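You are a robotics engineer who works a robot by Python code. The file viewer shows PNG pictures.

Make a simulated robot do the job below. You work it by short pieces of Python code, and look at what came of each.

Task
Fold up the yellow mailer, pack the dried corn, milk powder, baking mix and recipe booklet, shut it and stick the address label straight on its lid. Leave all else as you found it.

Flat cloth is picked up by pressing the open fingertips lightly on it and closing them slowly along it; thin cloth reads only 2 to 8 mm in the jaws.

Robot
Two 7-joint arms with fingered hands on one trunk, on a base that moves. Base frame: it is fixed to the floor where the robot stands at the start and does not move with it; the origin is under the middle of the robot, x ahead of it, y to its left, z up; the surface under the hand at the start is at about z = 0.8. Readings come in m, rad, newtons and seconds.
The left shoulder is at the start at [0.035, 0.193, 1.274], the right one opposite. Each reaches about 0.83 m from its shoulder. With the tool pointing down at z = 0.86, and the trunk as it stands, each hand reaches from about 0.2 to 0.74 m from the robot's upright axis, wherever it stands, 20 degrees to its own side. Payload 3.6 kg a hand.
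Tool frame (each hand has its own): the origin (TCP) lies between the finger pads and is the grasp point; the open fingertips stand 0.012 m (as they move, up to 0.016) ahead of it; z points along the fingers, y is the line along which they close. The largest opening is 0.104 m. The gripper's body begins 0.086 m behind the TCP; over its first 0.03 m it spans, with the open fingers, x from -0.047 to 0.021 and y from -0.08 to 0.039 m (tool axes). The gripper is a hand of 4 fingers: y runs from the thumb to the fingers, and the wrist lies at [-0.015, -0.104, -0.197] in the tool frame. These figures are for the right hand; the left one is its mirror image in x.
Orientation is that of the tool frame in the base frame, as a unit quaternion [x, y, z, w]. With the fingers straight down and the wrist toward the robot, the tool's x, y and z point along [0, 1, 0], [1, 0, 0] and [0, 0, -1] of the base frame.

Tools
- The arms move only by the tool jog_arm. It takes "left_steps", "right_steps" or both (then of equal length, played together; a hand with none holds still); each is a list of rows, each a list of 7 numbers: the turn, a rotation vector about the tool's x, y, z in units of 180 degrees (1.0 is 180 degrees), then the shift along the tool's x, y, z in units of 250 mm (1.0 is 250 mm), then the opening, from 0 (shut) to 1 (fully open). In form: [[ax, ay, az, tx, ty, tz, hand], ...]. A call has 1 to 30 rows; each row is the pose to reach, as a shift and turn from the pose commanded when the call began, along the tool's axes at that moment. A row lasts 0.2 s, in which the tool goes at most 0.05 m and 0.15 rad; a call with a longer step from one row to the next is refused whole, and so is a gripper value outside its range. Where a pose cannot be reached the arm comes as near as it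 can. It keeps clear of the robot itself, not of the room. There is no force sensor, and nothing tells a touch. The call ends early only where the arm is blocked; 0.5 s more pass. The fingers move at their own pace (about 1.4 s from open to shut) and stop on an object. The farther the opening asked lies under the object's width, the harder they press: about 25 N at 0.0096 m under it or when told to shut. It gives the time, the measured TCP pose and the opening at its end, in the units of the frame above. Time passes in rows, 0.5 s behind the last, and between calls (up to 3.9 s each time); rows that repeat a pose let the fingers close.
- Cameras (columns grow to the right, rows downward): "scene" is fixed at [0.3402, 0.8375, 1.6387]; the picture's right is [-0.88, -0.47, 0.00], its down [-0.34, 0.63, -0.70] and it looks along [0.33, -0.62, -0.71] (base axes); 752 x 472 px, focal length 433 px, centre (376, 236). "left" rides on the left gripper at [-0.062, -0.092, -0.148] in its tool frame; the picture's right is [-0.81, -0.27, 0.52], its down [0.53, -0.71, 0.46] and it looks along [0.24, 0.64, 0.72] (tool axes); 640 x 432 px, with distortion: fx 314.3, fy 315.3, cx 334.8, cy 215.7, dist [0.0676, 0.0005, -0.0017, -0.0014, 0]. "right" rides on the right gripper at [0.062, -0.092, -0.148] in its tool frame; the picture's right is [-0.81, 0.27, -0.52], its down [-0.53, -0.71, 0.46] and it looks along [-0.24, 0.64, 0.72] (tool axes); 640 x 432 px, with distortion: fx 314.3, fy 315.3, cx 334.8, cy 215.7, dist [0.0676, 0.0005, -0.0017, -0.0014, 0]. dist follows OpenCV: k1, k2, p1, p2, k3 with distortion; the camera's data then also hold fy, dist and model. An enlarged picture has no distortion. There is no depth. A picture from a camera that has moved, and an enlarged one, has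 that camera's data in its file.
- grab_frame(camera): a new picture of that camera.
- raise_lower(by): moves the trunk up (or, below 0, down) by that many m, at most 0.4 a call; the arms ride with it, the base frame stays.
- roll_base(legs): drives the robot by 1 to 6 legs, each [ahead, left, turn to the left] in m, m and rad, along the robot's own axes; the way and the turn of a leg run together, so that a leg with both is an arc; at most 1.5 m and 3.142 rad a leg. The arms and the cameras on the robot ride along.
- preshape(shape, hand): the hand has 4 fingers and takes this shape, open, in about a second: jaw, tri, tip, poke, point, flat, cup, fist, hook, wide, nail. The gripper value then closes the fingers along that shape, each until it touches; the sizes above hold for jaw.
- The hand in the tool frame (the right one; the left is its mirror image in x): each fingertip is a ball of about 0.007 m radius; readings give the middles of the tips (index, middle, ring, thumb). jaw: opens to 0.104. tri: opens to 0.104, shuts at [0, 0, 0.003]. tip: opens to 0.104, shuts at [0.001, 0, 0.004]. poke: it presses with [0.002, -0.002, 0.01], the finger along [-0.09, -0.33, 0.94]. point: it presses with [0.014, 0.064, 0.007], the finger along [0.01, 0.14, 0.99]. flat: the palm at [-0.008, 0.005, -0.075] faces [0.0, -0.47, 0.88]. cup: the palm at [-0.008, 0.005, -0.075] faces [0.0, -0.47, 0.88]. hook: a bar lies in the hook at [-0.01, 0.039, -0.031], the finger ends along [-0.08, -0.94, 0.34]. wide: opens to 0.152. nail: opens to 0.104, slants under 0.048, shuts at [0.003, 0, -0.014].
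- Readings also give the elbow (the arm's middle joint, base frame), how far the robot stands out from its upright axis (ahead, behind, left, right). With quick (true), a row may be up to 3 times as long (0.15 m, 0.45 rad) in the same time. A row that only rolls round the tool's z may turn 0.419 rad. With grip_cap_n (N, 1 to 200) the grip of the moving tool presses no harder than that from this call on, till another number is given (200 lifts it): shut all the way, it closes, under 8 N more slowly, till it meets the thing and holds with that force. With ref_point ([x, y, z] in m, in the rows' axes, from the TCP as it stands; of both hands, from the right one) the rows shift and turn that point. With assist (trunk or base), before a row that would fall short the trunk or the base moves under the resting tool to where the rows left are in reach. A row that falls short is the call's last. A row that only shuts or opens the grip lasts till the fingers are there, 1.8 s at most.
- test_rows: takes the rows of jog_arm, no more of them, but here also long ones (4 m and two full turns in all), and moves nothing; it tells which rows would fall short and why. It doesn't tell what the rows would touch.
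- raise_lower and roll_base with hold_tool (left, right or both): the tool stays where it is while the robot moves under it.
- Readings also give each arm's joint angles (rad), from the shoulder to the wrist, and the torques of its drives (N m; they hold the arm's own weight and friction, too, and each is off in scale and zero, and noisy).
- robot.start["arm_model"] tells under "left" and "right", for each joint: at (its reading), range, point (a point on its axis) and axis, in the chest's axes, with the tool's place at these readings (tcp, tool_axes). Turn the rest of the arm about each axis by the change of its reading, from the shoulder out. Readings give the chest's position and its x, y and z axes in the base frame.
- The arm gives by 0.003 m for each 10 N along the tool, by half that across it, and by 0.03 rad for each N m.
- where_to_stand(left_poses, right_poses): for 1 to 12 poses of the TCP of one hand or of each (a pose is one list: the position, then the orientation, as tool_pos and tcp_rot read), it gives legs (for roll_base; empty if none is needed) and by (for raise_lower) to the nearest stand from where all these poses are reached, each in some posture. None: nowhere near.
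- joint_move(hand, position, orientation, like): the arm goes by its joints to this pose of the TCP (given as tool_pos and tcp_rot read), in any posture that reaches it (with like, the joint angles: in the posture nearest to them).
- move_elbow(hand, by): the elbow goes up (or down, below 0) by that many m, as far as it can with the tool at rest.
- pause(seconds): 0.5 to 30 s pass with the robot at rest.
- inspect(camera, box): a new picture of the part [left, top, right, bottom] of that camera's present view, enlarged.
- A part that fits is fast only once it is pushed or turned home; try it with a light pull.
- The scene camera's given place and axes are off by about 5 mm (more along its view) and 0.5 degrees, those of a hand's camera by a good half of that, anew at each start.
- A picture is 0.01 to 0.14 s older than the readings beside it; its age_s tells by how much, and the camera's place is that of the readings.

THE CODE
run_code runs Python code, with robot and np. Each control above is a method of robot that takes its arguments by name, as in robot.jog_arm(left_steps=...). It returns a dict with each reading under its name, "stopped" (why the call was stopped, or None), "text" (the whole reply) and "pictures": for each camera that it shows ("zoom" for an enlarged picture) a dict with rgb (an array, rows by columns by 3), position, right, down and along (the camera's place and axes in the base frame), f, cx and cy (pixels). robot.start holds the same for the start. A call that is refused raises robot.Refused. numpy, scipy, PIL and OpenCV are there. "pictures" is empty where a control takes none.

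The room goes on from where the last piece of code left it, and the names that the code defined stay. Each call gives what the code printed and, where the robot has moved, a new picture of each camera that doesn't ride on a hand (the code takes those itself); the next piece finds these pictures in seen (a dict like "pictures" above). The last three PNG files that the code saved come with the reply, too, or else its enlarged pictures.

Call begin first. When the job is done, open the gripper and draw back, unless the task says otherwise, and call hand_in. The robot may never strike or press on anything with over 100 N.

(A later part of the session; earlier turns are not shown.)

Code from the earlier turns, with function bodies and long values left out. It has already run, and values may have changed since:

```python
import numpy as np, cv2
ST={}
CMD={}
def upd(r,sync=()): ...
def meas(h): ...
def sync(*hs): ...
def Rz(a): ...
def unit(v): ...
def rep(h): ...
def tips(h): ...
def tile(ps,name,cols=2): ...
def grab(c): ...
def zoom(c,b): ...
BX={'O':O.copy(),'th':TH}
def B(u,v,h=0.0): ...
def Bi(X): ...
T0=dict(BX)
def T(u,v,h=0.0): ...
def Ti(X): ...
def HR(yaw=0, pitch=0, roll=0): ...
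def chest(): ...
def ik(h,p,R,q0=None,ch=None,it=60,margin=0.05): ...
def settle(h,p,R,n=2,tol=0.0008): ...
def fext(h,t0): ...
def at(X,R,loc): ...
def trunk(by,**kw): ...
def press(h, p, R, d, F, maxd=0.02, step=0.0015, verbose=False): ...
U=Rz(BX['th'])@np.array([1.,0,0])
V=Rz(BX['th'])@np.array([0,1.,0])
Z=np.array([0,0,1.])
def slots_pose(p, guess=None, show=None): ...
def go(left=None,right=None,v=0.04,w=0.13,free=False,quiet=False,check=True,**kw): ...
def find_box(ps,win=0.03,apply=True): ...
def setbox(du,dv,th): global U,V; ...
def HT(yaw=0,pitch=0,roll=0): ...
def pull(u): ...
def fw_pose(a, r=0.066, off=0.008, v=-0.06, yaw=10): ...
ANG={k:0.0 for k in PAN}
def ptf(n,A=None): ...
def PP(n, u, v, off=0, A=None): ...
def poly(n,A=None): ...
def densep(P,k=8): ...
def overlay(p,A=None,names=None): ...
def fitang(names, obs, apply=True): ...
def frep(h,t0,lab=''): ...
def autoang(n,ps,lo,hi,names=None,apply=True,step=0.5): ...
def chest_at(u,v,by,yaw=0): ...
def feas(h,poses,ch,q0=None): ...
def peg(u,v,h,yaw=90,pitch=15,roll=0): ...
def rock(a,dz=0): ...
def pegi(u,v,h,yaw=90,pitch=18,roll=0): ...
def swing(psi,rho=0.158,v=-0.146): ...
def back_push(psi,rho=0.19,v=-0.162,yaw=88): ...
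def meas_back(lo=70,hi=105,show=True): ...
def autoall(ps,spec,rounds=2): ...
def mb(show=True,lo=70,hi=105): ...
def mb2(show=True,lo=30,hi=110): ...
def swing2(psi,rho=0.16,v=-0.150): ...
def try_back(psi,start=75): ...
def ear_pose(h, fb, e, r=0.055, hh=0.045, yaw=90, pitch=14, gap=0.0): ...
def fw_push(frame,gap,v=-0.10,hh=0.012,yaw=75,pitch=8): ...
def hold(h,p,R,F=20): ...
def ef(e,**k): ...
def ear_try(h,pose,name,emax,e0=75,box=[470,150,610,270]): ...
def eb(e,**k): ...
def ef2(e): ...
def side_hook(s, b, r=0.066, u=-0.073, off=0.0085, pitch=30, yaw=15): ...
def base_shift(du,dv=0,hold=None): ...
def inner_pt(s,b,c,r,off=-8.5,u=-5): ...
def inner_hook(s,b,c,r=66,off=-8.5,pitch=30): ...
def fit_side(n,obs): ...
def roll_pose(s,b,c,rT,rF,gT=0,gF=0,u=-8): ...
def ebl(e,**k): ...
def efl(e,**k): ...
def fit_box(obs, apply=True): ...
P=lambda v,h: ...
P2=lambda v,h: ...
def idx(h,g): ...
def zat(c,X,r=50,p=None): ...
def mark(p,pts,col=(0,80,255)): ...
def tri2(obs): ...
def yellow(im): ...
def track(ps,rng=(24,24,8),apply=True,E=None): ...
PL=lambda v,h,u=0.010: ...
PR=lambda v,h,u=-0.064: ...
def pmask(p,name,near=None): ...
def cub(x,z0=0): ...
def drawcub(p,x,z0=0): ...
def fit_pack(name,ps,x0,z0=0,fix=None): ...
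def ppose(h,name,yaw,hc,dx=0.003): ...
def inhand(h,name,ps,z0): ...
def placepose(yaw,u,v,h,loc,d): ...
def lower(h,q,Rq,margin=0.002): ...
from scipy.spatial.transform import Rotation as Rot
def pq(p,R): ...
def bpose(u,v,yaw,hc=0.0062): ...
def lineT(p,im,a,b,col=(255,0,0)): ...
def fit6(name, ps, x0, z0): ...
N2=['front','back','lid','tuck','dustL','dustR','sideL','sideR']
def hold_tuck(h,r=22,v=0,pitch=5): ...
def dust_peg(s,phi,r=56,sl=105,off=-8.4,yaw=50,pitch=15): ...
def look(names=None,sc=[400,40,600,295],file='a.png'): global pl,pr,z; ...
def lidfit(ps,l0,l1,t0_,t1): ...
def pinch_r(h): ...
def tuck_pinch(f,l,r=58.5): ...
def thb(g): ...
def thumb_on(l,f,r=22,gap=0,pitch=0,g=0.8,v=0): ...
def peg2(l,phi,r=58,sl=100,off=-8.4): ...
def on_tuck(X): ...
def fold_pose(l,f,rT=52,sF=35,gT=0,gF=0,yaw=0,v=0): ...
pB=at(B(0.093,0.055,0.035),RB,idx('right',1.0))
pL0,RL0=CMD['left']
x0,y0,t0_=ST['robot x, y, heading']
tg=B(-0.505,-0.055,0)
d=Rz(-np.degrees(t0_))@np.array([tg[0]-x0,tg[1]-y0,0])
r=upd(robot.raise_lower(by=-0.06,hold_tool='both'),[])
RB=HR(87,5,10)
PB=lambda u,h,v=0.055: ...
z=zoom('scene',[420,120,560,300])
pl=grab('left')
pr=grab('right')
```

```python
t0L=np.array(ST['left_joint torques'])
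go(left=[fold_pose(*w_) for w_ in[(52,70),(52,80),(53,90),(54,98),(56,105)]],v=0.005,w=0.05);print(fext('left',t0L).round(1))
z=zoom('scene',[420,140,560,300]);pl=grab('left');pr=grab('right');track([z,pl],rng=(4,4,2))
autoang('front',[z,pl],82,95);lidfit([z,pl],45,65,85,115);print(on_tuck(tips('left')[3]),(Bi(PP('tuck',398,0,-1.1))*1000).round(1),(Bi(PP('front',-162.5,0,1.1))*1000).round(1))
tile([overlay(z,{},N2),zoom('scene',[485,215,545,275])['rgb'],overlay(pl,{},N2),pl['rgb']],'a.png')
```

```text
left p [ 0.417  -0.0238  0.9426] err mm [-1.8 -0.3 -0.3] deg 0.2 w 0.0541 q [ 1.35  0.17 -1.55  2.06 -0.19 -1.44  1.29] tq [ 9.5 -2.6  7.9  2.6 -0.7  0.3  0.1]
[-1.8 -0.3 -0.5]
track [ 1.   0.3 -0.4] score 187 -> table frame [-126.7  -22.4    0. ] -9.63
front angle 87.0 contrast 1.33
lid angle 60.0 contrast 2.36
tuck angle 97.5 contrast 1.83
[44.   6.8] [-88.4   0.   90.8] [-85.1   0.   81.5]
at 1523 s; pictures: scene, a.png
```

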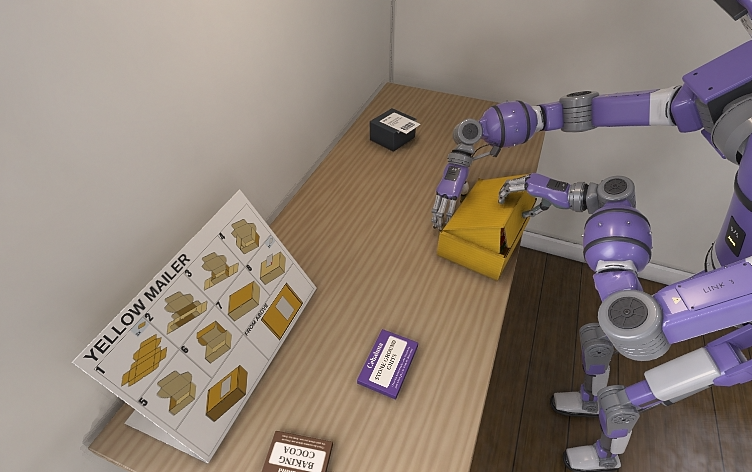

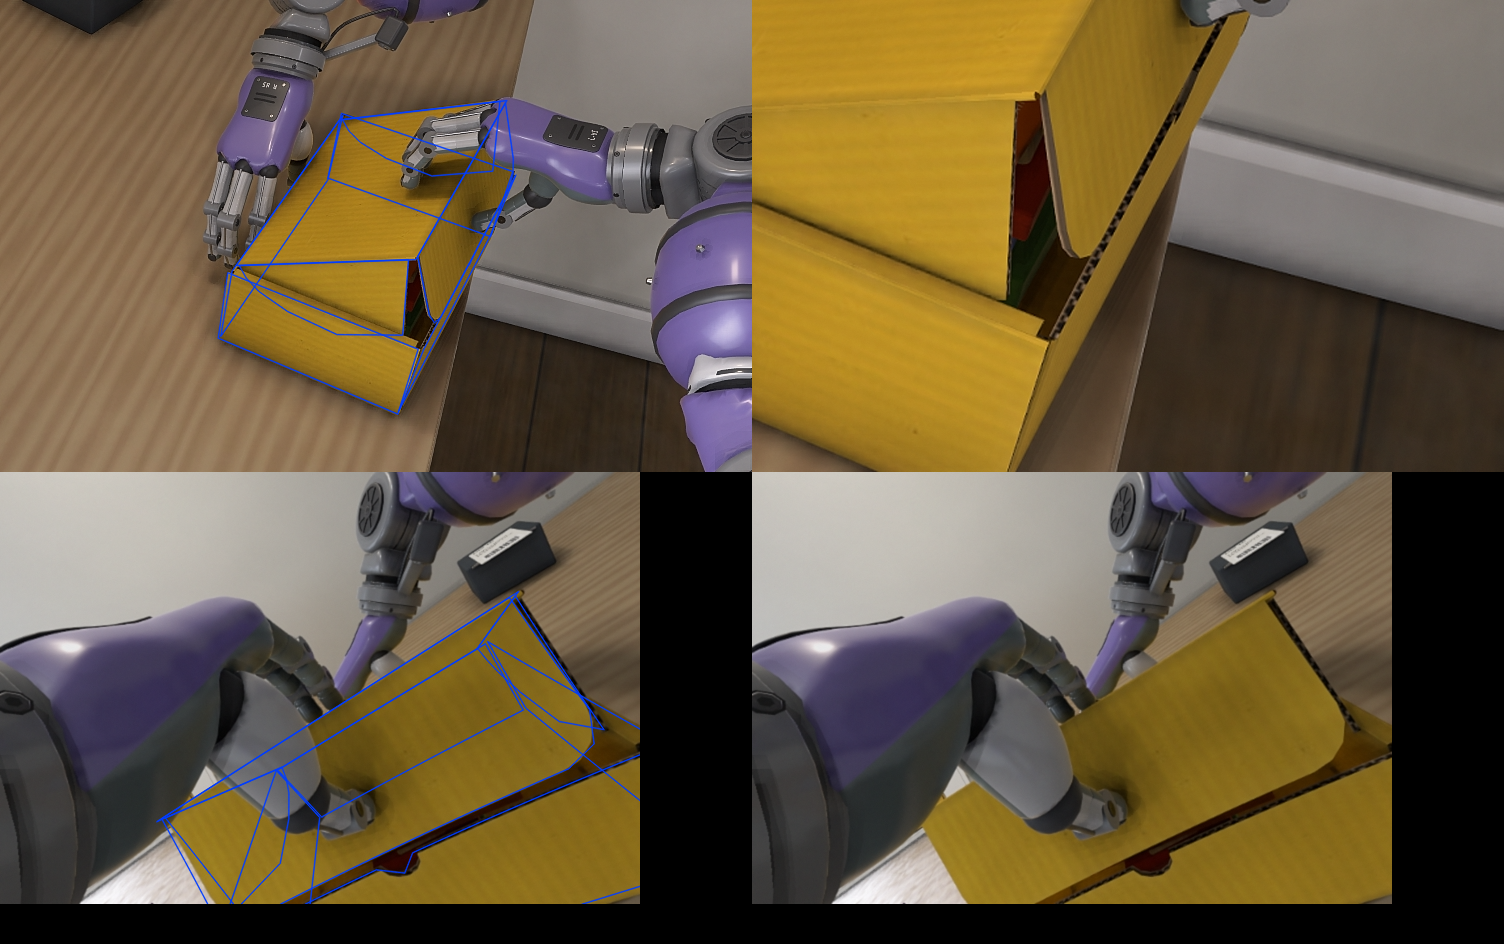

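```python
p,R=CMD['left']
go(left=[(p+U*0.0055+Z*0.001,R)],v=0.002,quiet=True)
z=zoom('scene',[420,140,560,300]);pl=grab('left');track([z,pl],rng=(4,4,2))
lidfit([z,pl],50,68,88,118);print(on_tuck(tips('left')[3]),(Bi(PP('tuck',398,0,-1.1))*1000).round(1),(Bi(PP('front',-162.5,0,1.1))*1000).round(1))
tile([overlay(z,{},N2),zoom('scene',[485,215,545,275])['rgb'],overlay(pl,{},N2),pl['rgb']],'a.png')
```

```text
track [ 0.1 -0.1  0.1] score 175 -> table frame [-126.6  -22.6    0. ] -9.51
lid angle 58.5 contrast 2.12
tuck angle 105.5 contrast 2.43
[46.7  6.9] [-78.3   0.   91.6] [-85.1  -0.   81.5]
at 1529 s; pictures: scene, a.png
```

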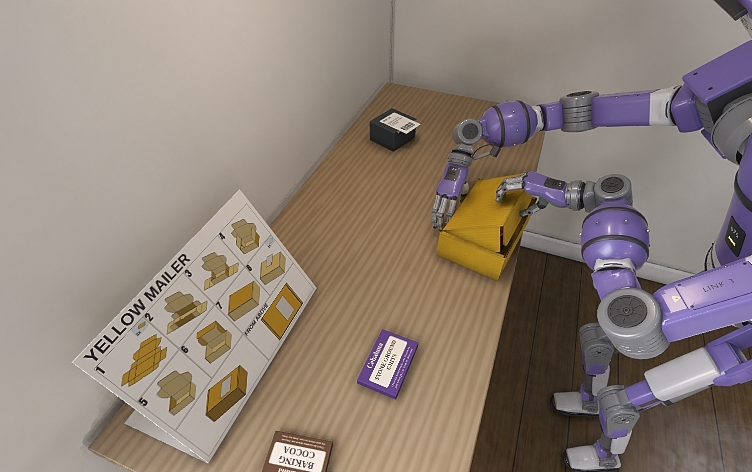

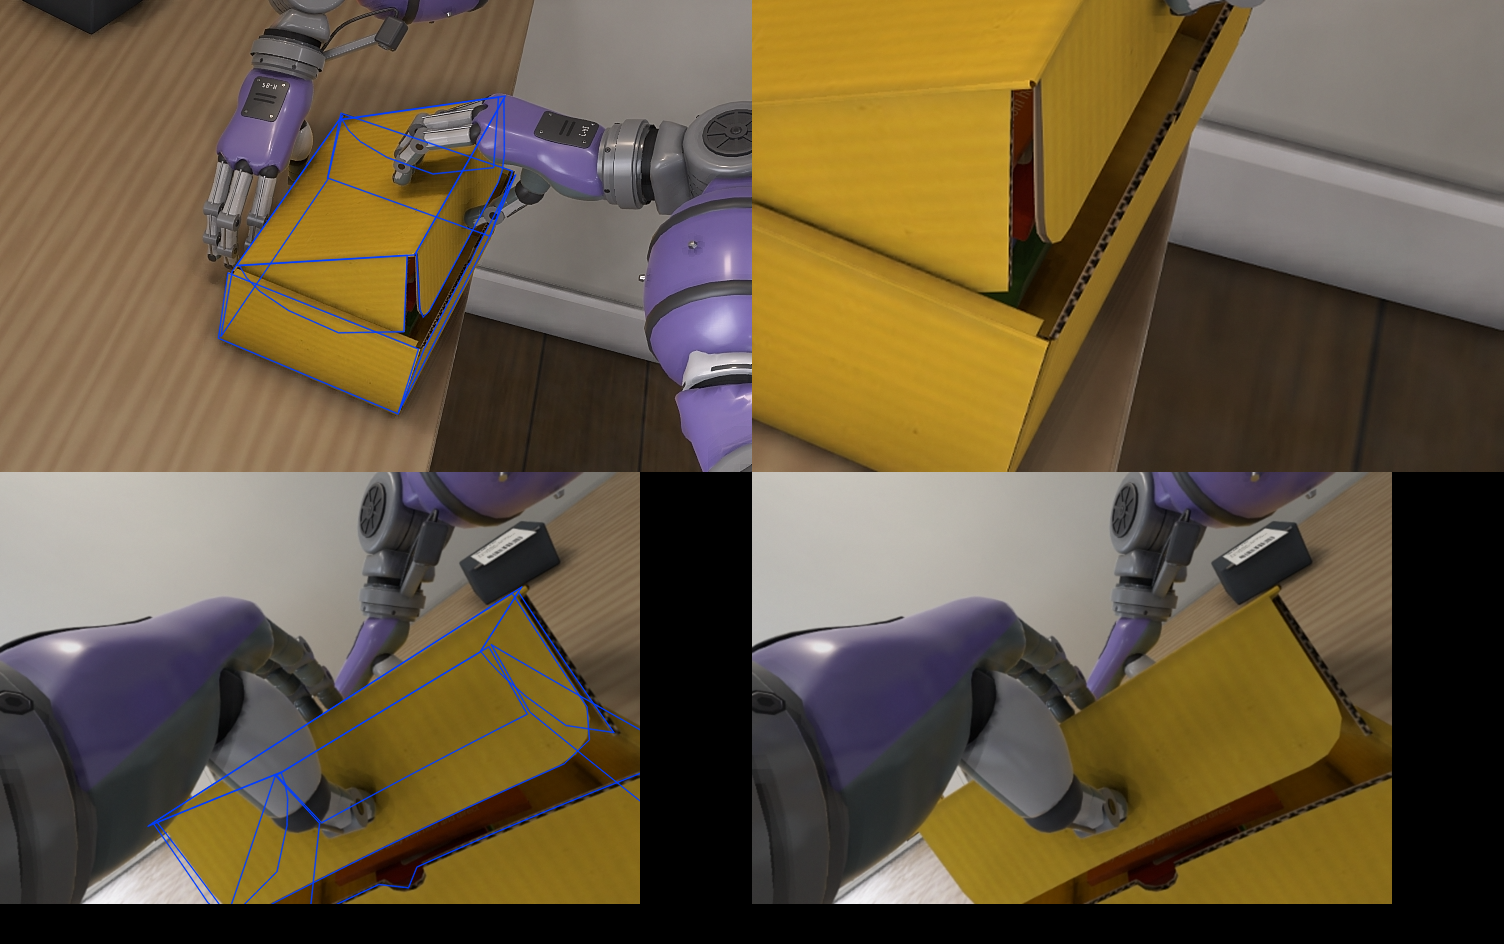

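```python
H0=PP('lid',163,0,0)
def about_hinge(p,R,a):
    Q=Rot.from_rotvec(-V*np.radians(a)).as_matrix();return H0+Q@(p-H0),Q@R
p,R=CMD['left'];print(Bi(about_hinge(p,R,9)[0])-Bi(p))
t0L=np.array(ST['left_joint torques'])
go(left=[about_hinge(p,R,a) for a in(3,6,9)],v=0.004,w=0.04);print(fext('left',t0L).round(1))
z=zoom('scene',[420,140,560,300]);pl=grab('left')
lidfit([z,pl],55,75,88,118);print(on_tuck(tips('left')[3]),(Bi(PP('tuck',398,0,-1.1))*1000).round(1),(Bi(tips('left'))*1000).round(1).tolist())
tile([overlay(z,{},N2),zoom('scene',[485,215,545,275])['rgb'],overlay(pl,{},N2),pl['rgb']],'a.png')
```

```text
[-0.008   0.     -0.0205]
left p [ 0.4145 -0.0238  0.9227] err mm [-1.7 -0.4 -0.6] deg 0.4 w 0.0538 q [ 1.28  0.21 -1.65  2.02 -0.48 -1.36  1.4 ] tq [ 8.4 -3.7  7.2  3.3 -0.4  0.2 -0. ]
[ 3.5 -0.8  0.6]
lid angle 65.5 contrast 2.72
tuck angle 106.0 contrast 1.92
[50.   7.4] [-77.5  -0.   72.2] [[-27.3, -6.2, 141.4], [-28.2, 10.1, 141.7], [-30.0, 27.7, 144.2], [-80.5, -0.9, 97.8]]
at 1536 s; pictures: scene, a.png
```

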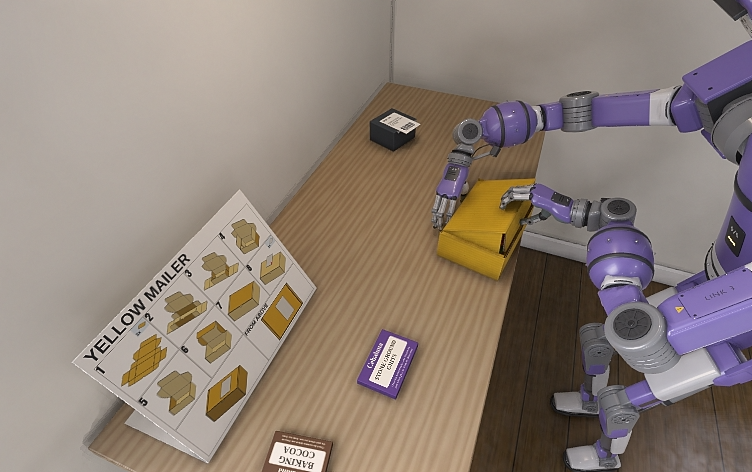

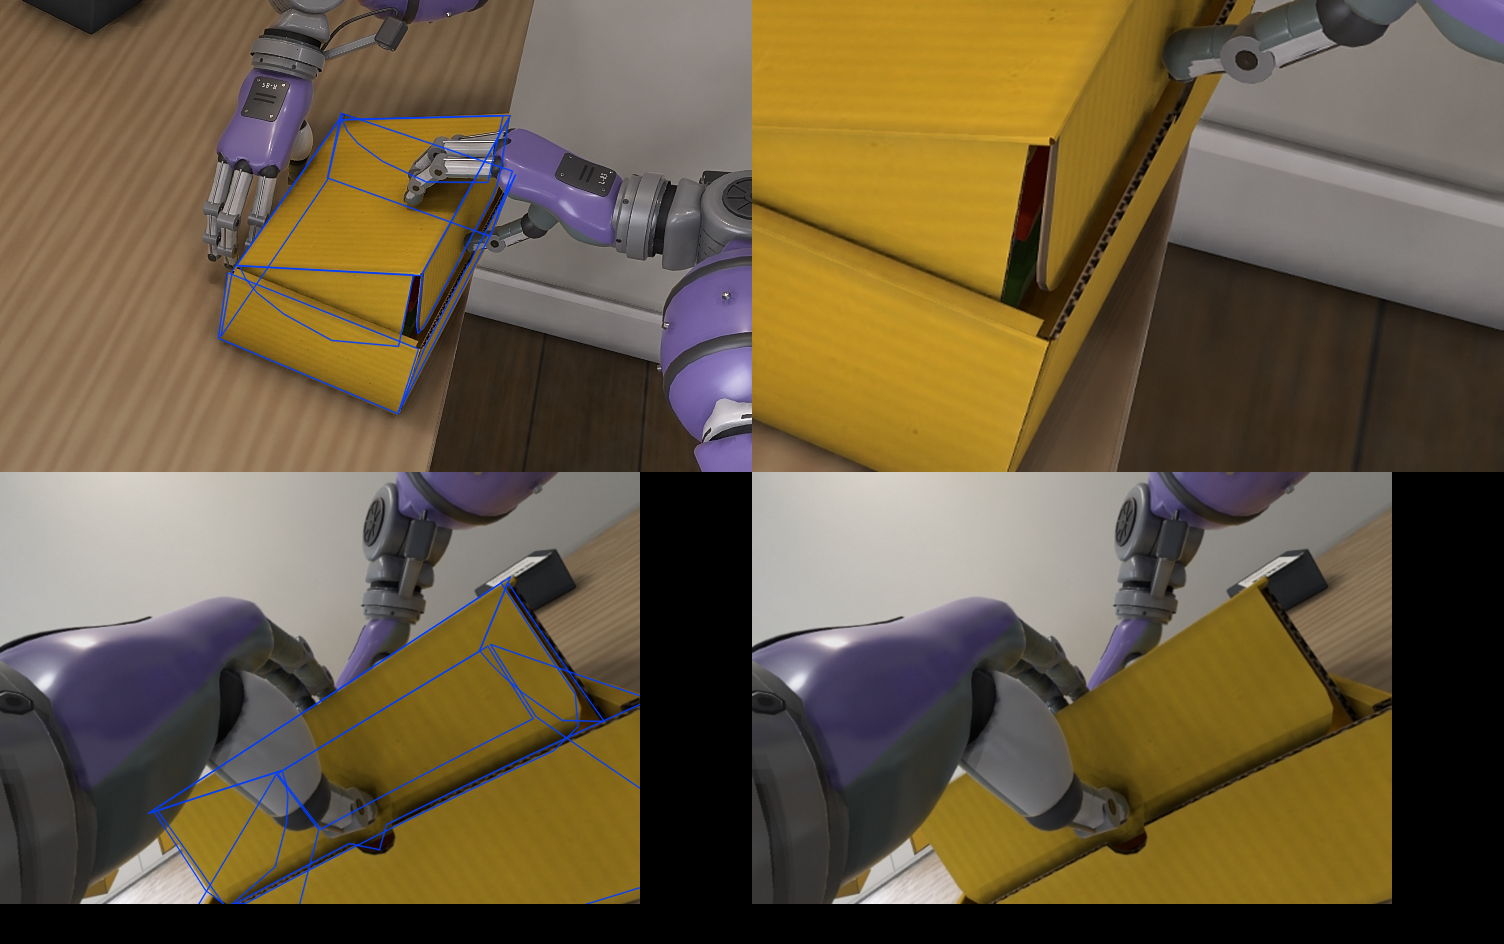

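```python
def finger_on(l,pitch,g,sF=38,gap=0,v=-0.006):
    R=HR(0,pitch);return at(PP('lid',323-sF,v*1000,-8.4-gap,{'lid':l}),R,idx('left',g)),R,g
go(left=[finger_on(67,40,0.55),finger_on(68.5,36,0.63),finger_on(70,28,0.75)],v=0.003,w=0.04)
a=zoom('scene',[485,215,545,275]);t0L=np.array(ST['left_joint torques'])
go(left=[finger_on(74,22,0.75),finger_on(78,18,0.75)],v=0.004,w=0.04);print(fext('left',t0L).round(1))
z=zoom('scene',[420,140,560,300]);pl=grab('left')
autoang('lid',[z,pl],65,88);ANG['tuck']=95
tile([overlay(z,{},N2),a['rgb'],zoom('scene',[485,215,545,275])['rgb'],pl['rgb']],'a.png')
```

```text
left p [ 0.3951 -0.0224  0.9104] err mm [-0.7 -0.4 -1.3] deg 0.3 w 0.0803 q [ 1.3   0.2  -1.6   2.07 -0.22 -1.43  1.31] tq [ 8.  -2.4  6.   3.2  0.   0.   0. ]
left p [ 0.3885 -0.0228  0.9029] err mm [ 0.8 -1.2 -0.3] deg 0.2 w 0.0767 q [ 1.32  0.17 -1.52  2.05  0.01 -1.49  1.23] tq [ 8.7 -3.6  6.   3.7 -0.2  0.2  0. ]
[-0.1  0.8 -1.4]
lid angle 79.0 contrast 1.77
at 1544 s; pictures: scene, a.png
```

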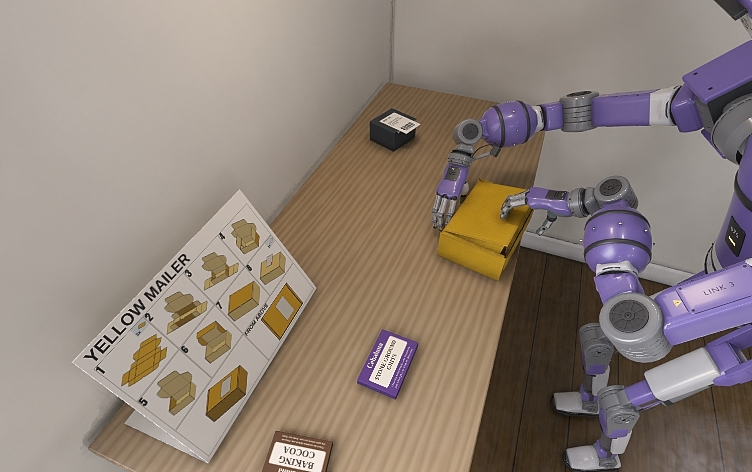

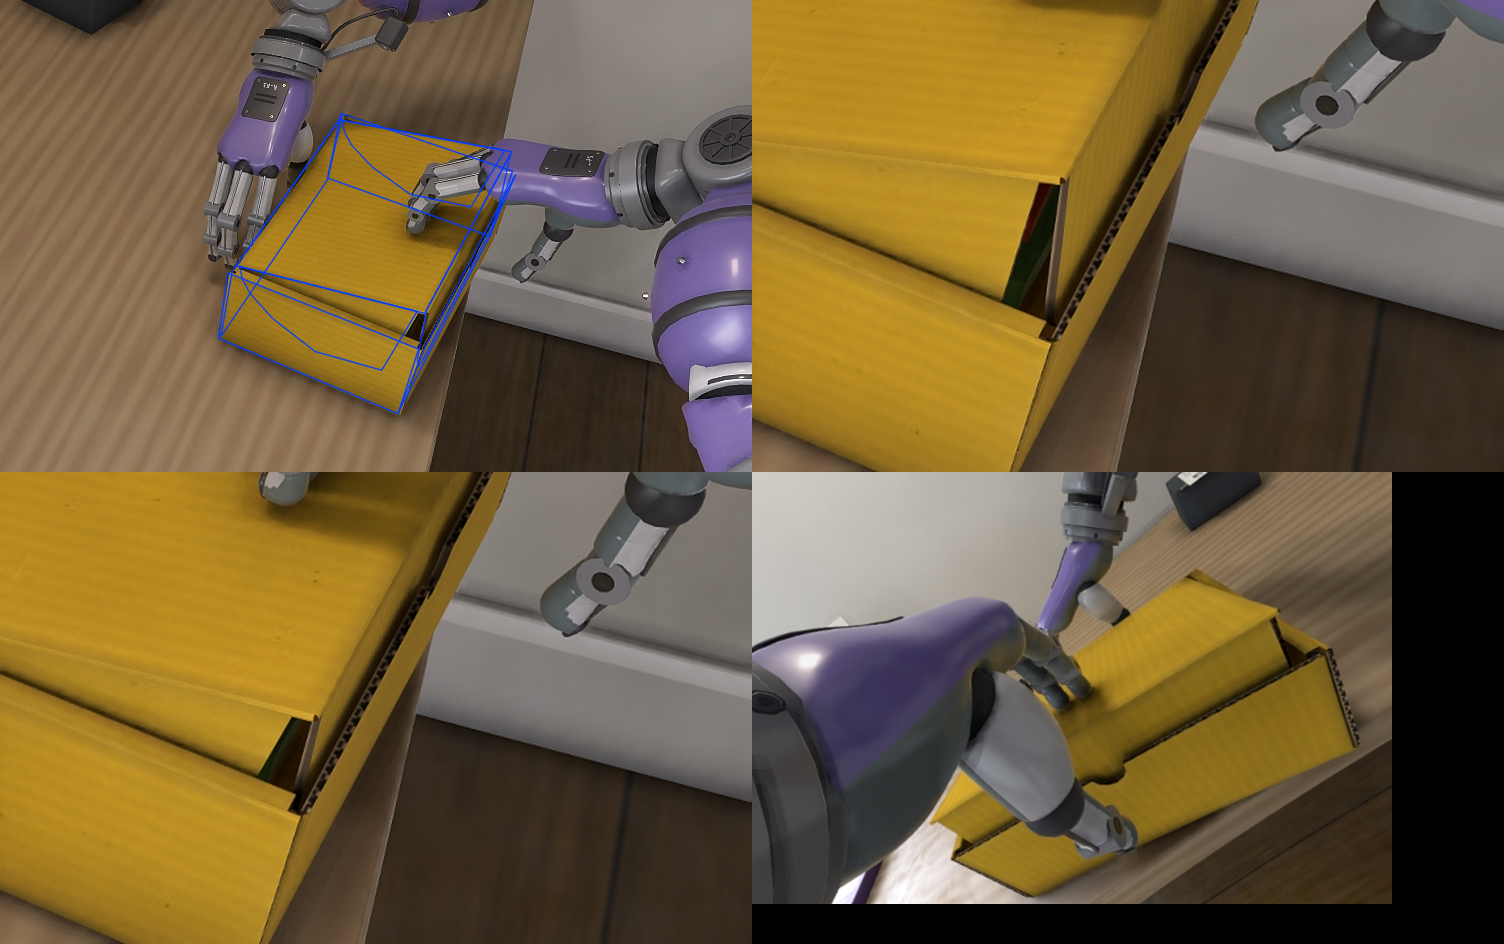

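```python
go(left=[finger_on(82,14,0.75),finger_on(86,12,0.75)],v=0.004,w=0.04,quiet=True);print(fext('left',t0L).round(1))
p,R=CMD['left']
s=press('left',p,R,-Z,7,maxd=0.018,step=0.0015,verbose=True)
a=zoom('scene',[470,205,550,290]);b=grab('left')
go(left=[(p+Z*0.012,R)],v=0.003,quiet=True);upd(robot.pause(seconds=2))
c=zoom('scene',[470,205,550,290]);d=grab('left')
tile([a['rgb'],c['rgb'],b['rgb'],d['rgb']],'a.png')
```

```text
[-0.2  0.2 -1. ]
0.0015 f 0.2 lag -1.4 [-0.   0.6  0.2] [[-43.1, -7.6, 95.0], [-133.5, -0.0, 75.3]]
0.0030 f 1.0 lag -0.9 [-1.   0.5  1. ] [[-41.5, -7.2, 93.9], [-131.9, 0.3, 74.4]]
0.0045 f 1.2 lag -1.8 [-1.7  0.1  1.2] [[-43.2, -7.2, 91.4], [-133.6, 0.6, 72.1]]
0.0060 f 0.4 lag -1.9 [-0.7  0.1  0.4] [[-41.5, -7.5, 89.9], [-131.9, 0.0, 70.4]]
0.0075 f -0.7 lag -1.8 [-0.1 -0.2 -0.7] [[-42.1, -7.3, 88.5], [-132.5, 0.2, 69.0]]
0.0090 f 0.8 lag -0.7 [-0.4 -0.   0.8] [[-41.7, -7.2, 88.3], [-132.0, 0.3, 68.4]]
0.0105 f 4.2 lag 0.8 [-2.7  1.   4.2] [[-42.5, -7.4, 88.4], [-132.7, 0.2, 68.3]]
0.0120 f 4.3 lag 2.0 [-0.9  0.3  4.3] [[-42.1, -7.3, 88.3], [-132.3, 0.2, 67.8]]
0.0135 f 6.5 lag 3.3 [-1.3  1.2  6.5] [[-42.4, -7.5, 88.2], [-132.6, 0.2, 67.5]]
0.0150 f 11.0 lag 5.4 [-2.7  1.3 11. ] [[-42.4, -7.1, 89.1], [-132.4, 0.4, 67.8]]
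left press s 0.0150 f [-2.7  1.3 11. ] lag 5.4 tips [[-42.4, -7.1, 89.1], [-42.0, 10.7, 88.3], [-41.5, 28.4, 92.5], [-132.4, 0.4, 67.8]]
at 1555 s; pictures: scene, a.png
```

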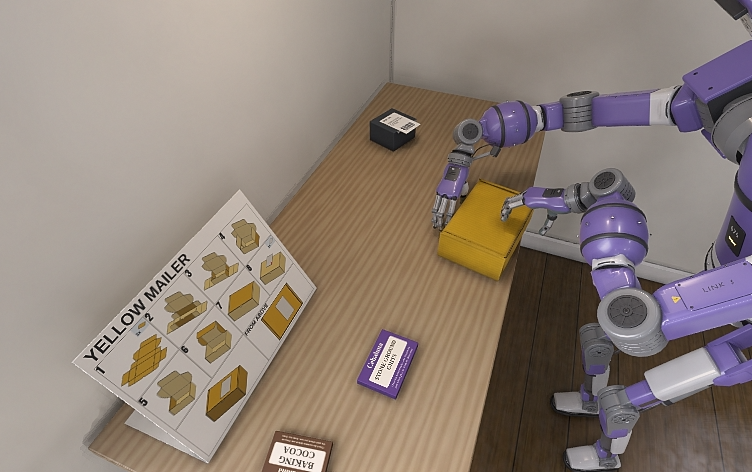

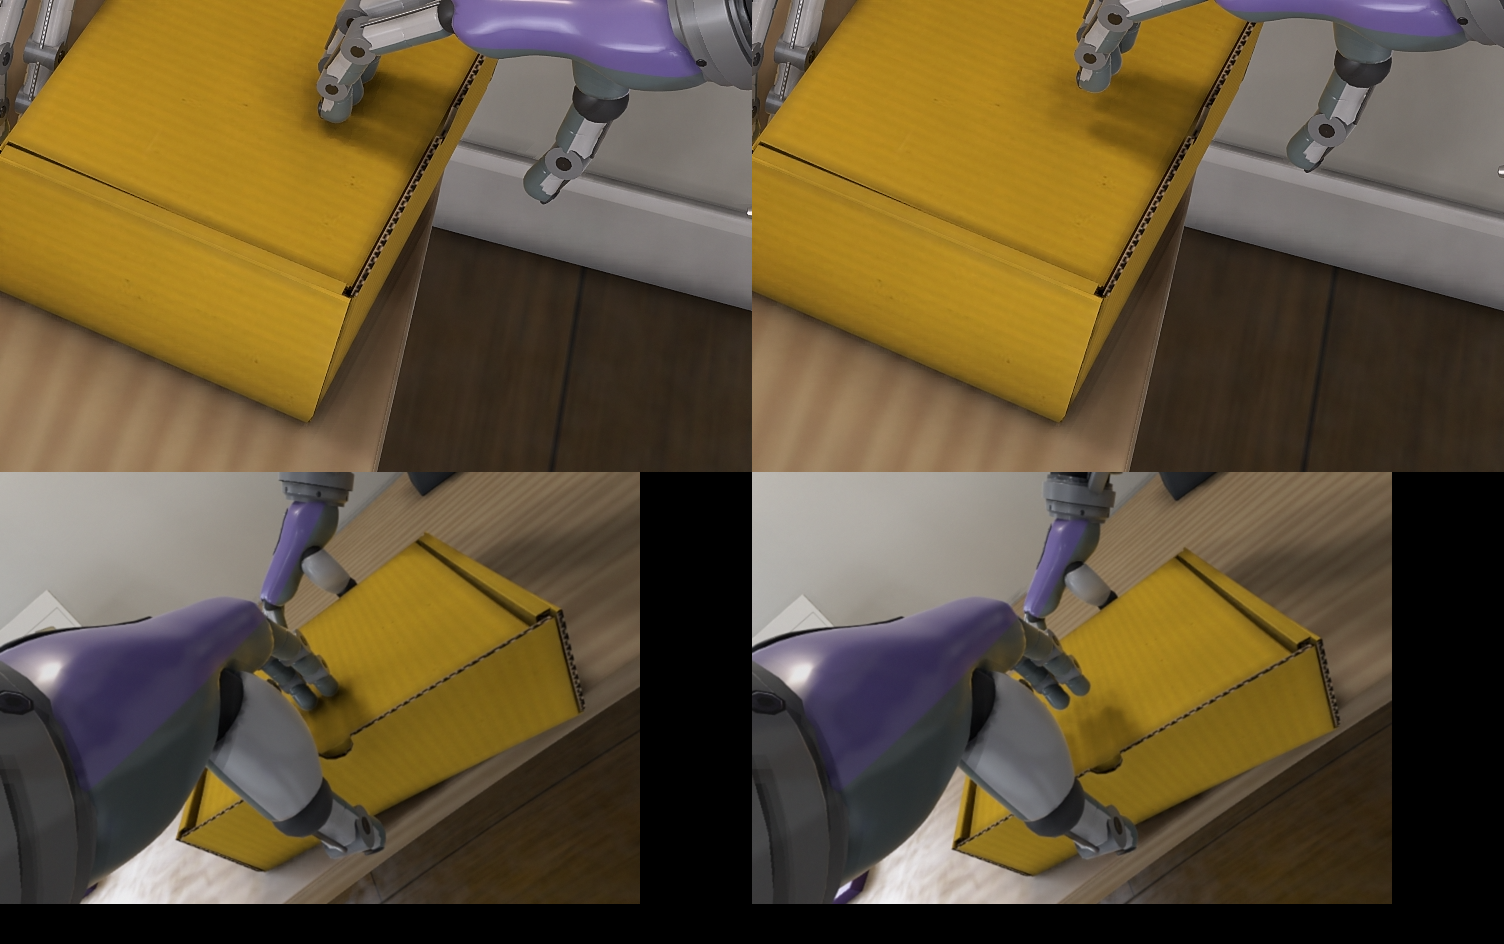

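```python
q,Rq=CMD['right'];p,R=CMD['left']
go(right=[(q+U*0.02,Rq),(q+U*0.025+Z*0.08,Rq),(B(0.10,-0.20,0.16),HR(70,5),0.8)],left=[(p+Z*0.03,R),(p+Z*0.05+V*0.08,HR(-10,10)),(B(-0.08,0.25,0.17),HR(-25,10),0.6)],v=0.025)
ANG.update(lid=91,tuck=89,back=90,dustL=89,dustR=89)
z=zoom('scene',[420,160,560,300]);pl=grab('left');pr=grab('right');track([z,pl,pr],rng=(4,4,2))
zs=zoom('scene',[190,200,330,400])
tile([z['rgb'],zs['rgb'],pl['rgb'],pr['rgb']],'a.png')
tile([zoom('scene',[255,275,310,345])['rgb'],zoom('scene',[255,235,300,295])['rgb'],zoom('scene',[365,100,430,155])['rgb'],zoom('scene',[225,210,270,260])['rgb']],'b.png')
```

```text
left p [0.4009 0.2286 0.9698] err mm [-1.5  0.7 -0.2] deg 0.2 w 0.0625 q [ 1.56  0.86 -1.2   1.93  1.23 -0.87  0.11] tq [12.4  1.6  9.3  2.2  0.1  0.5  0.1]
right p [ 0.5614 -0.2281  0.9575] err mm [ 0.3  1.9 -2.5] deg 0.1 w 0.0836 q [ 1.13  1.5  -0.83  1.61  2.06 -0.9  -0.88] tq [ 8.4 11.6  7.6 -0.   0.4  0.4  0.1]
track [-2.2 -0.  -0.6] score 357 -> table frame [-128.8  -22.2    0. ] -10.14
at 1558 s; pictures: scene, a.png, b.png
```

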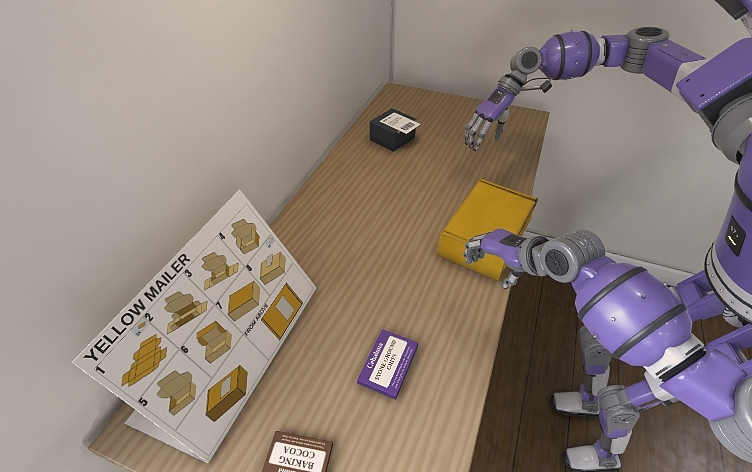

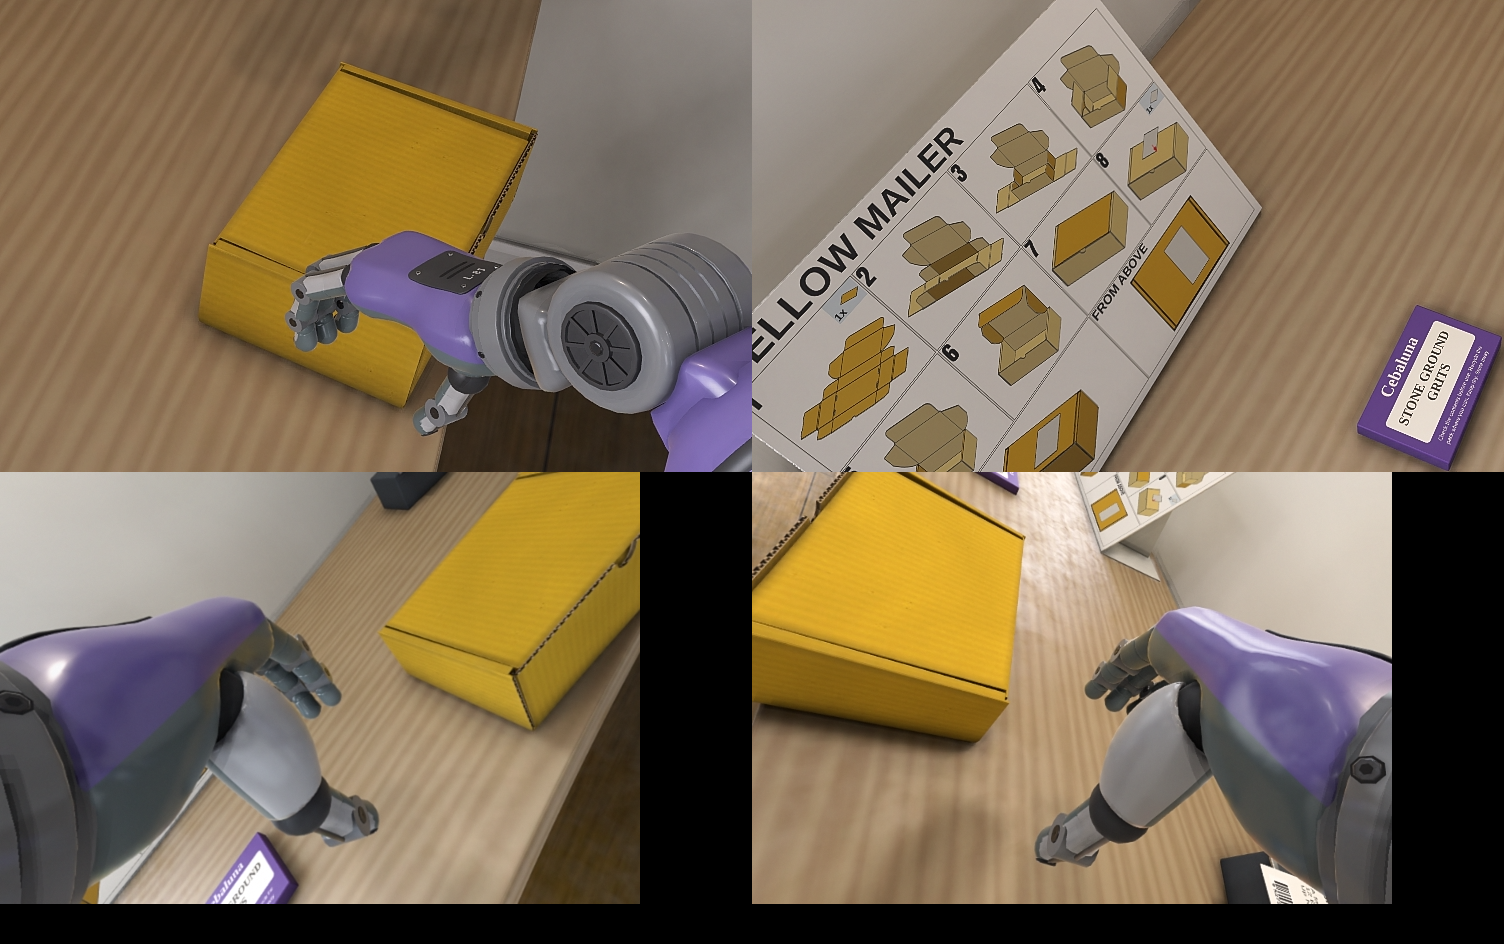

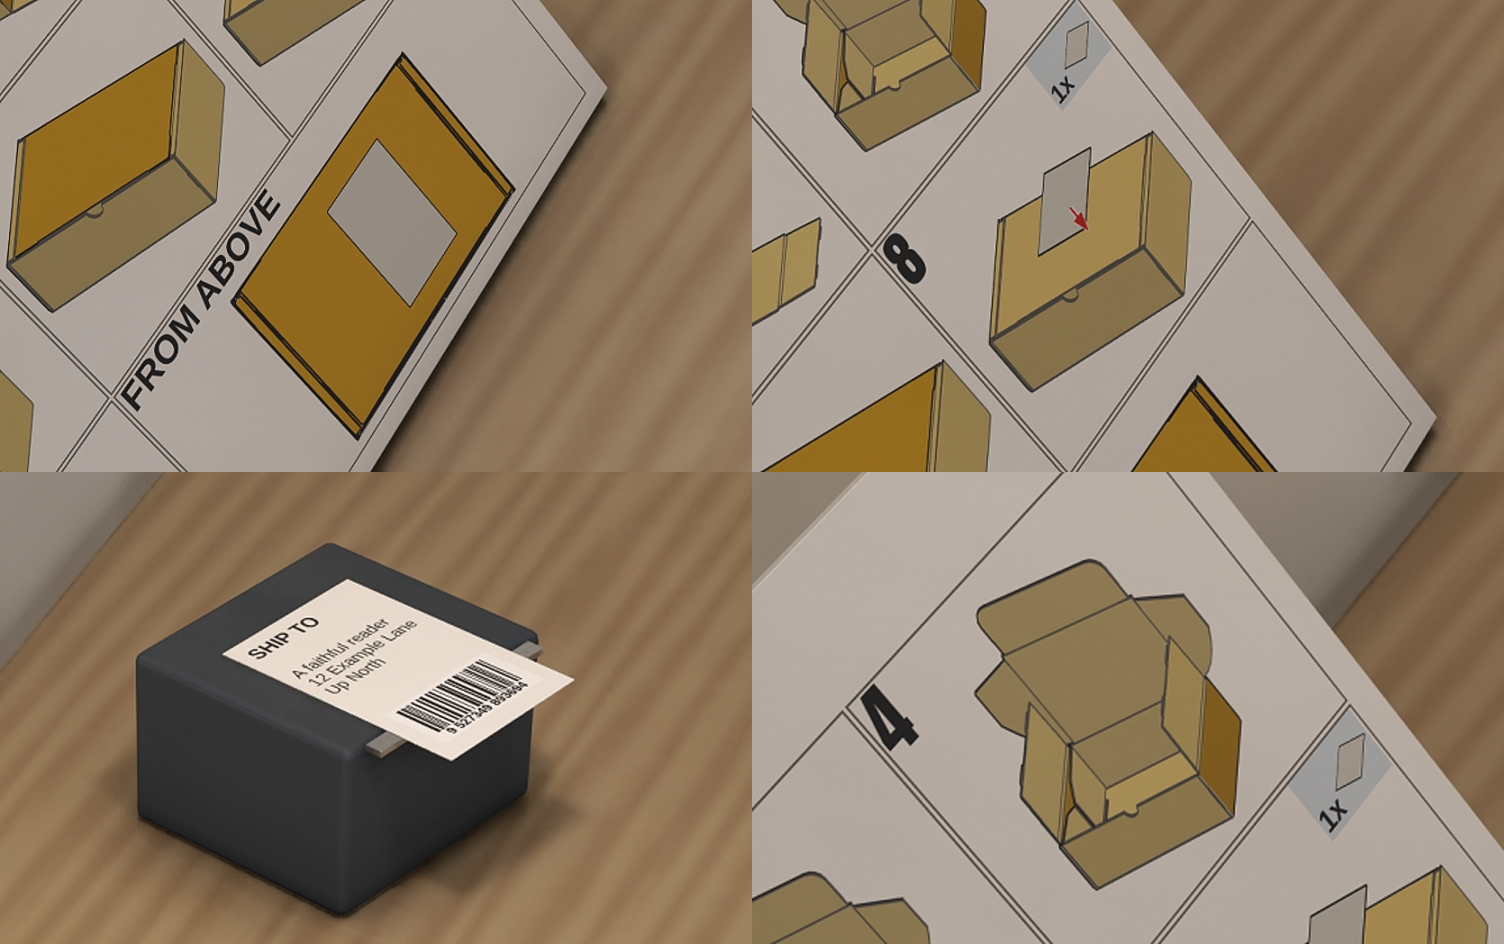

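```python
Hm=cv2.getPerspectiveTransform(np.float32([[232,300],[403,53],[515,188],[358,439]]),np.float32([[83,127],[83,-127],[-83,-127],[-83,127]]))
print(cv2.perspectiveTransform(np.float32([[[327,212],[377,139],[457,233],[410,307]]]),Hm).round(1))
go(left=[(B(-0.05,0.20,0.20),HR(-35,10),0.6)],right=[(B(0.10,-0.25,0.20),HR(40,5),0.8)],v=0.03)
x0,y0,t0_=ST['robot x, y, heading'];tg=T(-0.55,-0.17,0);d=Rz(-np.degrees(t0_))@np.array([tg[0]-x0,tg[1]-y0,0])
r=upd(robot.roll_base(legs=[[float(d[0]),float(d[1]),0],[0,0,float(np.radians(T0['th']+0)-t0_)]],hold_tool='both'),[]);print(r['stopped'],Ti(np.r_[ST['robot x, y, heading'][:2],0.8]),np.degrees(ST['robot x, y, heading'][2])-T0['th'])
sync('left','right');rep('left');rep('right')
go(right=[(T(0.08,-0.42,0.15),HT(-5,25),0.5)],v=0.03)
pr=grab('right');zl=zoom('scene',[365,100,430,155]);l1=zat('right',T(0.24,-0.37,0.07),110,p=pr)
tile([pr['rgb'],l1['rgb'],zl['rgb']],'a.png')
```

```text
[[[ 57.3  19.1]
  [ 57.1 -56.9]
  [-57.7 -57.1]
  [-57.7  19. ]]]
left p [0.4291 0.1764 0.9977] err mm [-0.9 -0.7 -2.3] deg 0.3 w 0.0625 q [ 1.66  0.69 -1.22  1.81  1.39 -0.94 -0.06] tq [13.1  0.9  9.8  1.9  0.3  0.6  0. ]
right p [ 0.5546 -0.2806  0.999 ] err mm [ 0.9  0.2 -1. ] deg 0.1 w 0.0836 q [ 1.13  1.79 -0.91  1.87  1.77 -0.6  -0.14] tq [ 5.7 12.5  7.3 -1.4  0.2  0.8  0. ]
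None [-0.555  -0.1702  0.    ] 0.29055137259925345
left p [0.4277 0.1776 0.9985] err mm [0. 0. 0.] deg 0.0 w 0.0625 q [ 1.32  1.76 -1.08  1.99  2.21 -0.7  -0.86] tq [4.5 8.4 9.6 0.2 0.6 0.3 0. ]
right p [ 0.5546 -0.2773  0.999 ] err mm [0. 0. 0.] deg 0.0 w 0.0836 q [ 1.35  0.9  -0.85  2.21  0.94 -1.32  0.58] tq [11.2  5.1  6.5  2.  -0.3  0.8  0. ]
right p [ 0.7225 -0.3975  0.9514] err mm [-0.4 -1.9  1.4] deg 0.2 w 0.0509 q [ 1.13  0.86 -0.76  1.82  0.25 -1.01  0.95] tq [11.6  6.5  6.6  3.3 -0.6  0.5  0.1]
at 1569 s; pictures: scene, a.png
```

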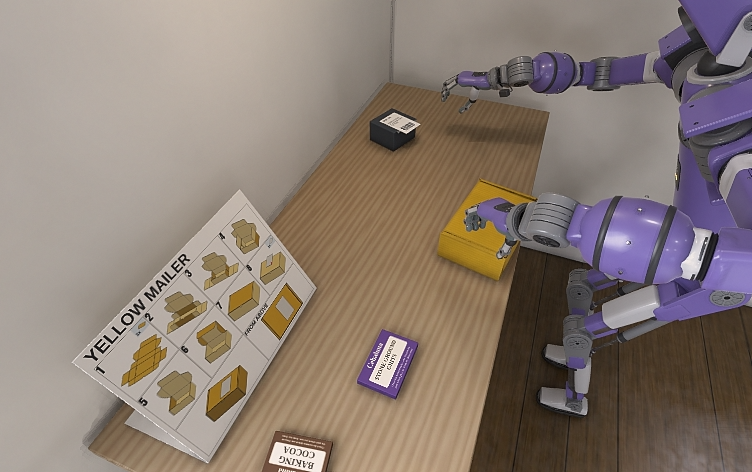

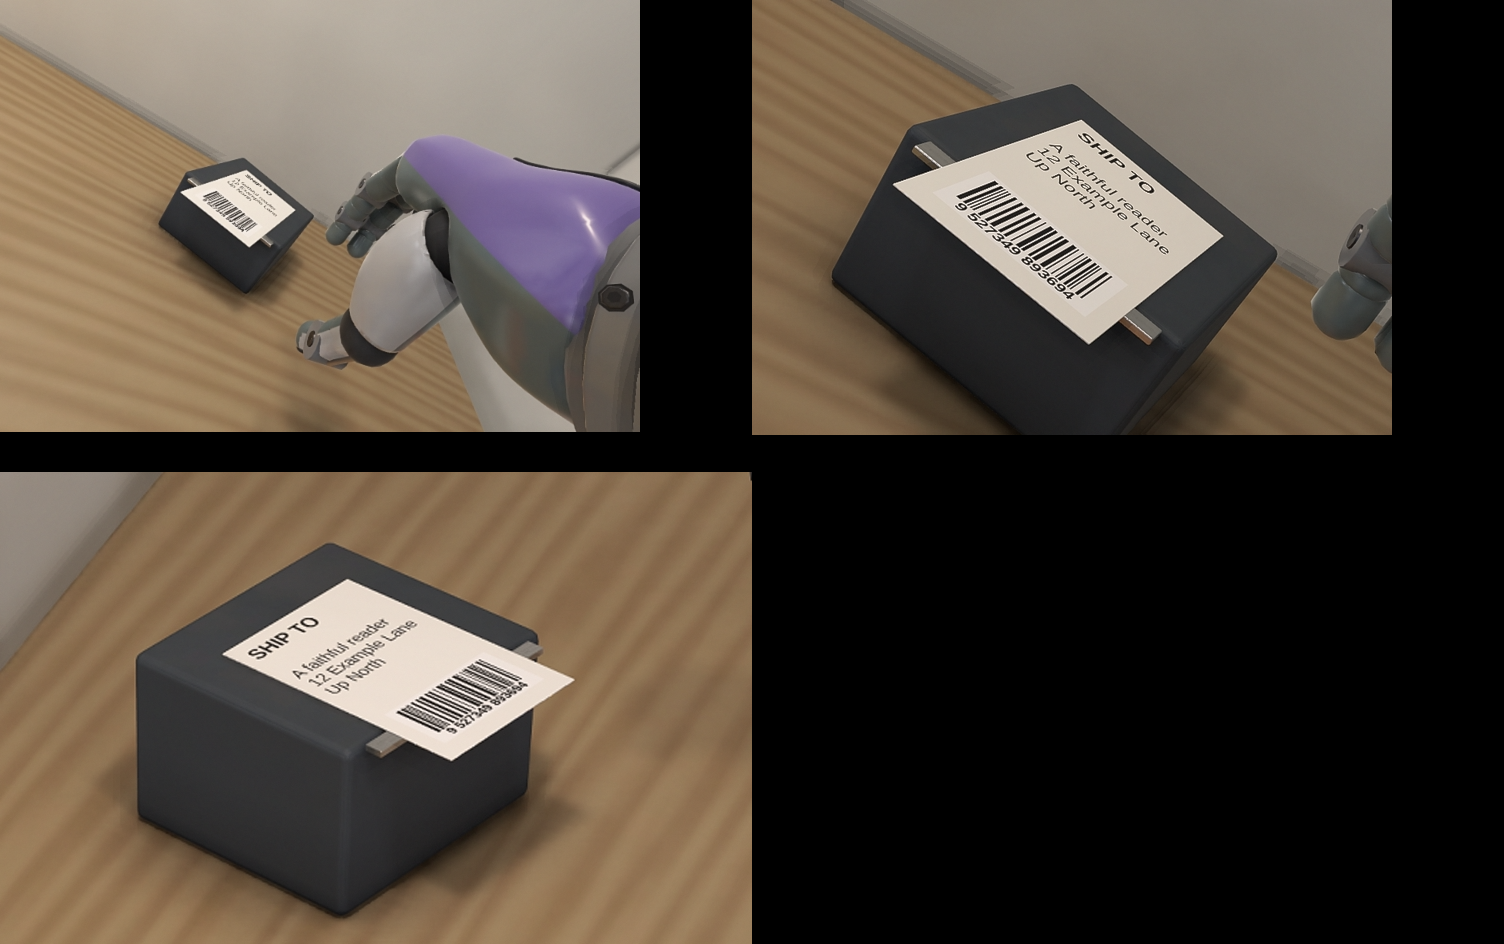

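```python
pts=dict(FL=((330,120),(223,182)),FR=((471,236),(348,107)),NR=((337,344),(574,208)),NL=((140,184),(452,289)),barL=((161,148),(380,283)),barR=((401,342),(543,179)))
X={}
for k,(a_,b_) in pts.items():
    X[k],e=tri2([(l1,a_),(zl,b_)]);print(k,(Ti(X[k])*1000).round(1),e)
dl=(X['FL']+X['FR']-X['NL']-X['NR'])/2;dw=(X['FL']+X['NL']-X['FR']-X['NR'])/2
print('len',np.linalg.norm(dl),'wid',np.linalg.norm(dw),'yaw',np.degrees(np.arctan2(dl[1],dl[0]))-T0['th'],np.degrees(np.arctan2(dw[1],dw[0]))-T0['th']-90)
NE=(X['NL']+X['NR'])/2;print('overhang',((X['barL']+X['barR'])/2-NE)@unit(dl))
LY=np.degrees(np.arctan2(dl[1],dl[0]))-T0['th']
G=NE+unit(dl)*0.014
for nm,R in(('pron62',HT(LY,62)),('sup90',HT(LY,90)@Rz(180)),('sup80',HT(LY,80)@Rz(180))):
    for q0 in(None,[1,0.5,-1.4,1.6,-1.3,-1.3,1.8],[1,0.5,-0.5,1.5,0.3,-0.5,-2.5],[1,0.5,-0.5,1.5,0.3,-0.5,2.8],[1,0.5,-0.5,1.5,2,-0.5,2]):
        q_,e,pt=ik('right',G,R,q0,it=300);print(nm,int(e*1000),q_.round(2),'elbow',Ti(pt[3]).round(2),'wrist',Ti(pt[5]).round(3))
```

```text
FL [ 307.6 -357.8   74.1] [-0.6  0.4 -0.2 -0.7]
FR [ 281.5 -429.2   74.3] [-0.5  0.4 -0.1 -0.6]
NR [ 174.5 -390.3   73.3] [-0.2  0.2 -0.1 -0.3]
NL [ 199.8 -318.2   73.5] [-0.2  0.2 -0.1 -0.3]
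barL [ 227.4 -315.5   71.4] [-0.2  0.2 -0.1 -0.3]
barR [ 193.6 -410.5   71.3] [-0.7  0.5 -0.3 -0.8]
len 0.11433486129680268 wid 0.07618842567233536 yaw -20.085394053773914 -19.683542350081098
overhang 0.024907430114361823
pron62 0 [ 1.17  0.13 -0.79  0.69 -1.48 -0.86  2.16] elbow [-0.27 -0.38  0.19] wrist [-0.014 -0.297  0.074]
pron62 0 [ 1.29  0.21 -1.23  0.69 -1.1  -1.01  2.21] elbow [-0.25 -0.4   0.21] wrist [-0.015 -0.297  0.074]
pron62 0 [ 1.08 -0.01 -0.29  0.69  1.14  0.68 -0.94] elbow [-0.28 -0.35  0.17] wrist [-0.014 -0.297  0.074]
pron62 0 [ 1.28  0.2  -1.18  0.69 -1.14 -0.99  2.2 ] elbow [-0.25 -0.39  0.21] wrist [-0.014 -0.297  0.074]
pron62 0 [ 1.15 -0.33  0.72  0.69  2.81 -0.54  2.77] elbow [-0.28 -0.28  0.19] wrist [-0.014 -0.297  0.074]
sup90 0 [ 1.72  0.27 -1.88  0.89  0.49 -0.87 -1.46] elbow [-0.2  -0.41  0.31] wrist [ 0.02  -0.277  0.178]
sup90 0 [ 1.94  0.11 -2.52  0.89  0.84 -0.69 -1.14] elbow [-0.18 -0.38  0.36] wrist [ 0.02  -0.277  0.178]
sup90 0 [ 1.2   0.03 -0.42  0.89 -0.36 -0.91 -2.25] elbow [-0.26 -0.36  0.2 ] wrist [ 0.02  -0.277  0.178]
sup90 48 [ 1.21 -0.35  0.67  0.98 -0.49 -0.59  2.95] elbow [-0.27 -0.27  0.21] wrist [ 0.013 -0.333  0.17 ]
sup90 0 [ 1.21  0.05 -0.47  0.89  2.81  0.92  0.91] elbow [-0.26 -0.36  0.2 ] wrist [ 0.02  -0.277  0.178]
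sup80 0 [ 1.76  0.26 -1.84  0.84  0.79 -0.87 -1.73] elbow [-0.19 -0.41  0.32] wrist [ 0.04  -0.284  0.211]
sup80 0 [ 1.98  0.11 -2.52  0.84  1.25 -0.62 -1.51] elbow [-0.18 -0.38  0.37] wrist [ 0.04  -0.284  0.211]
sup80 0 [ 1.3   0.07 -0.51  0.84 -0.09 -1.06 -2.34] elbow [-0.24 -0.37  0.22] wrist [ 0.04  -0.285  0.211]
sup80 49 [ 1.35 -0.35  0.8   0.91 -0.61 -0.8   2.95] elbow [-0.24 -0.27  0.24] wrist [ 0.036 -0.342  0.206]
sup80 109 [ 1.64  0.08 -2.48  0.08  2.81 -0.35  2.95] elbow [-0.21 -0.36  0.27] wrist [ 0.063 -0.389  0.174]
at 1569 s; pictures: none, as the robot has not moved
```

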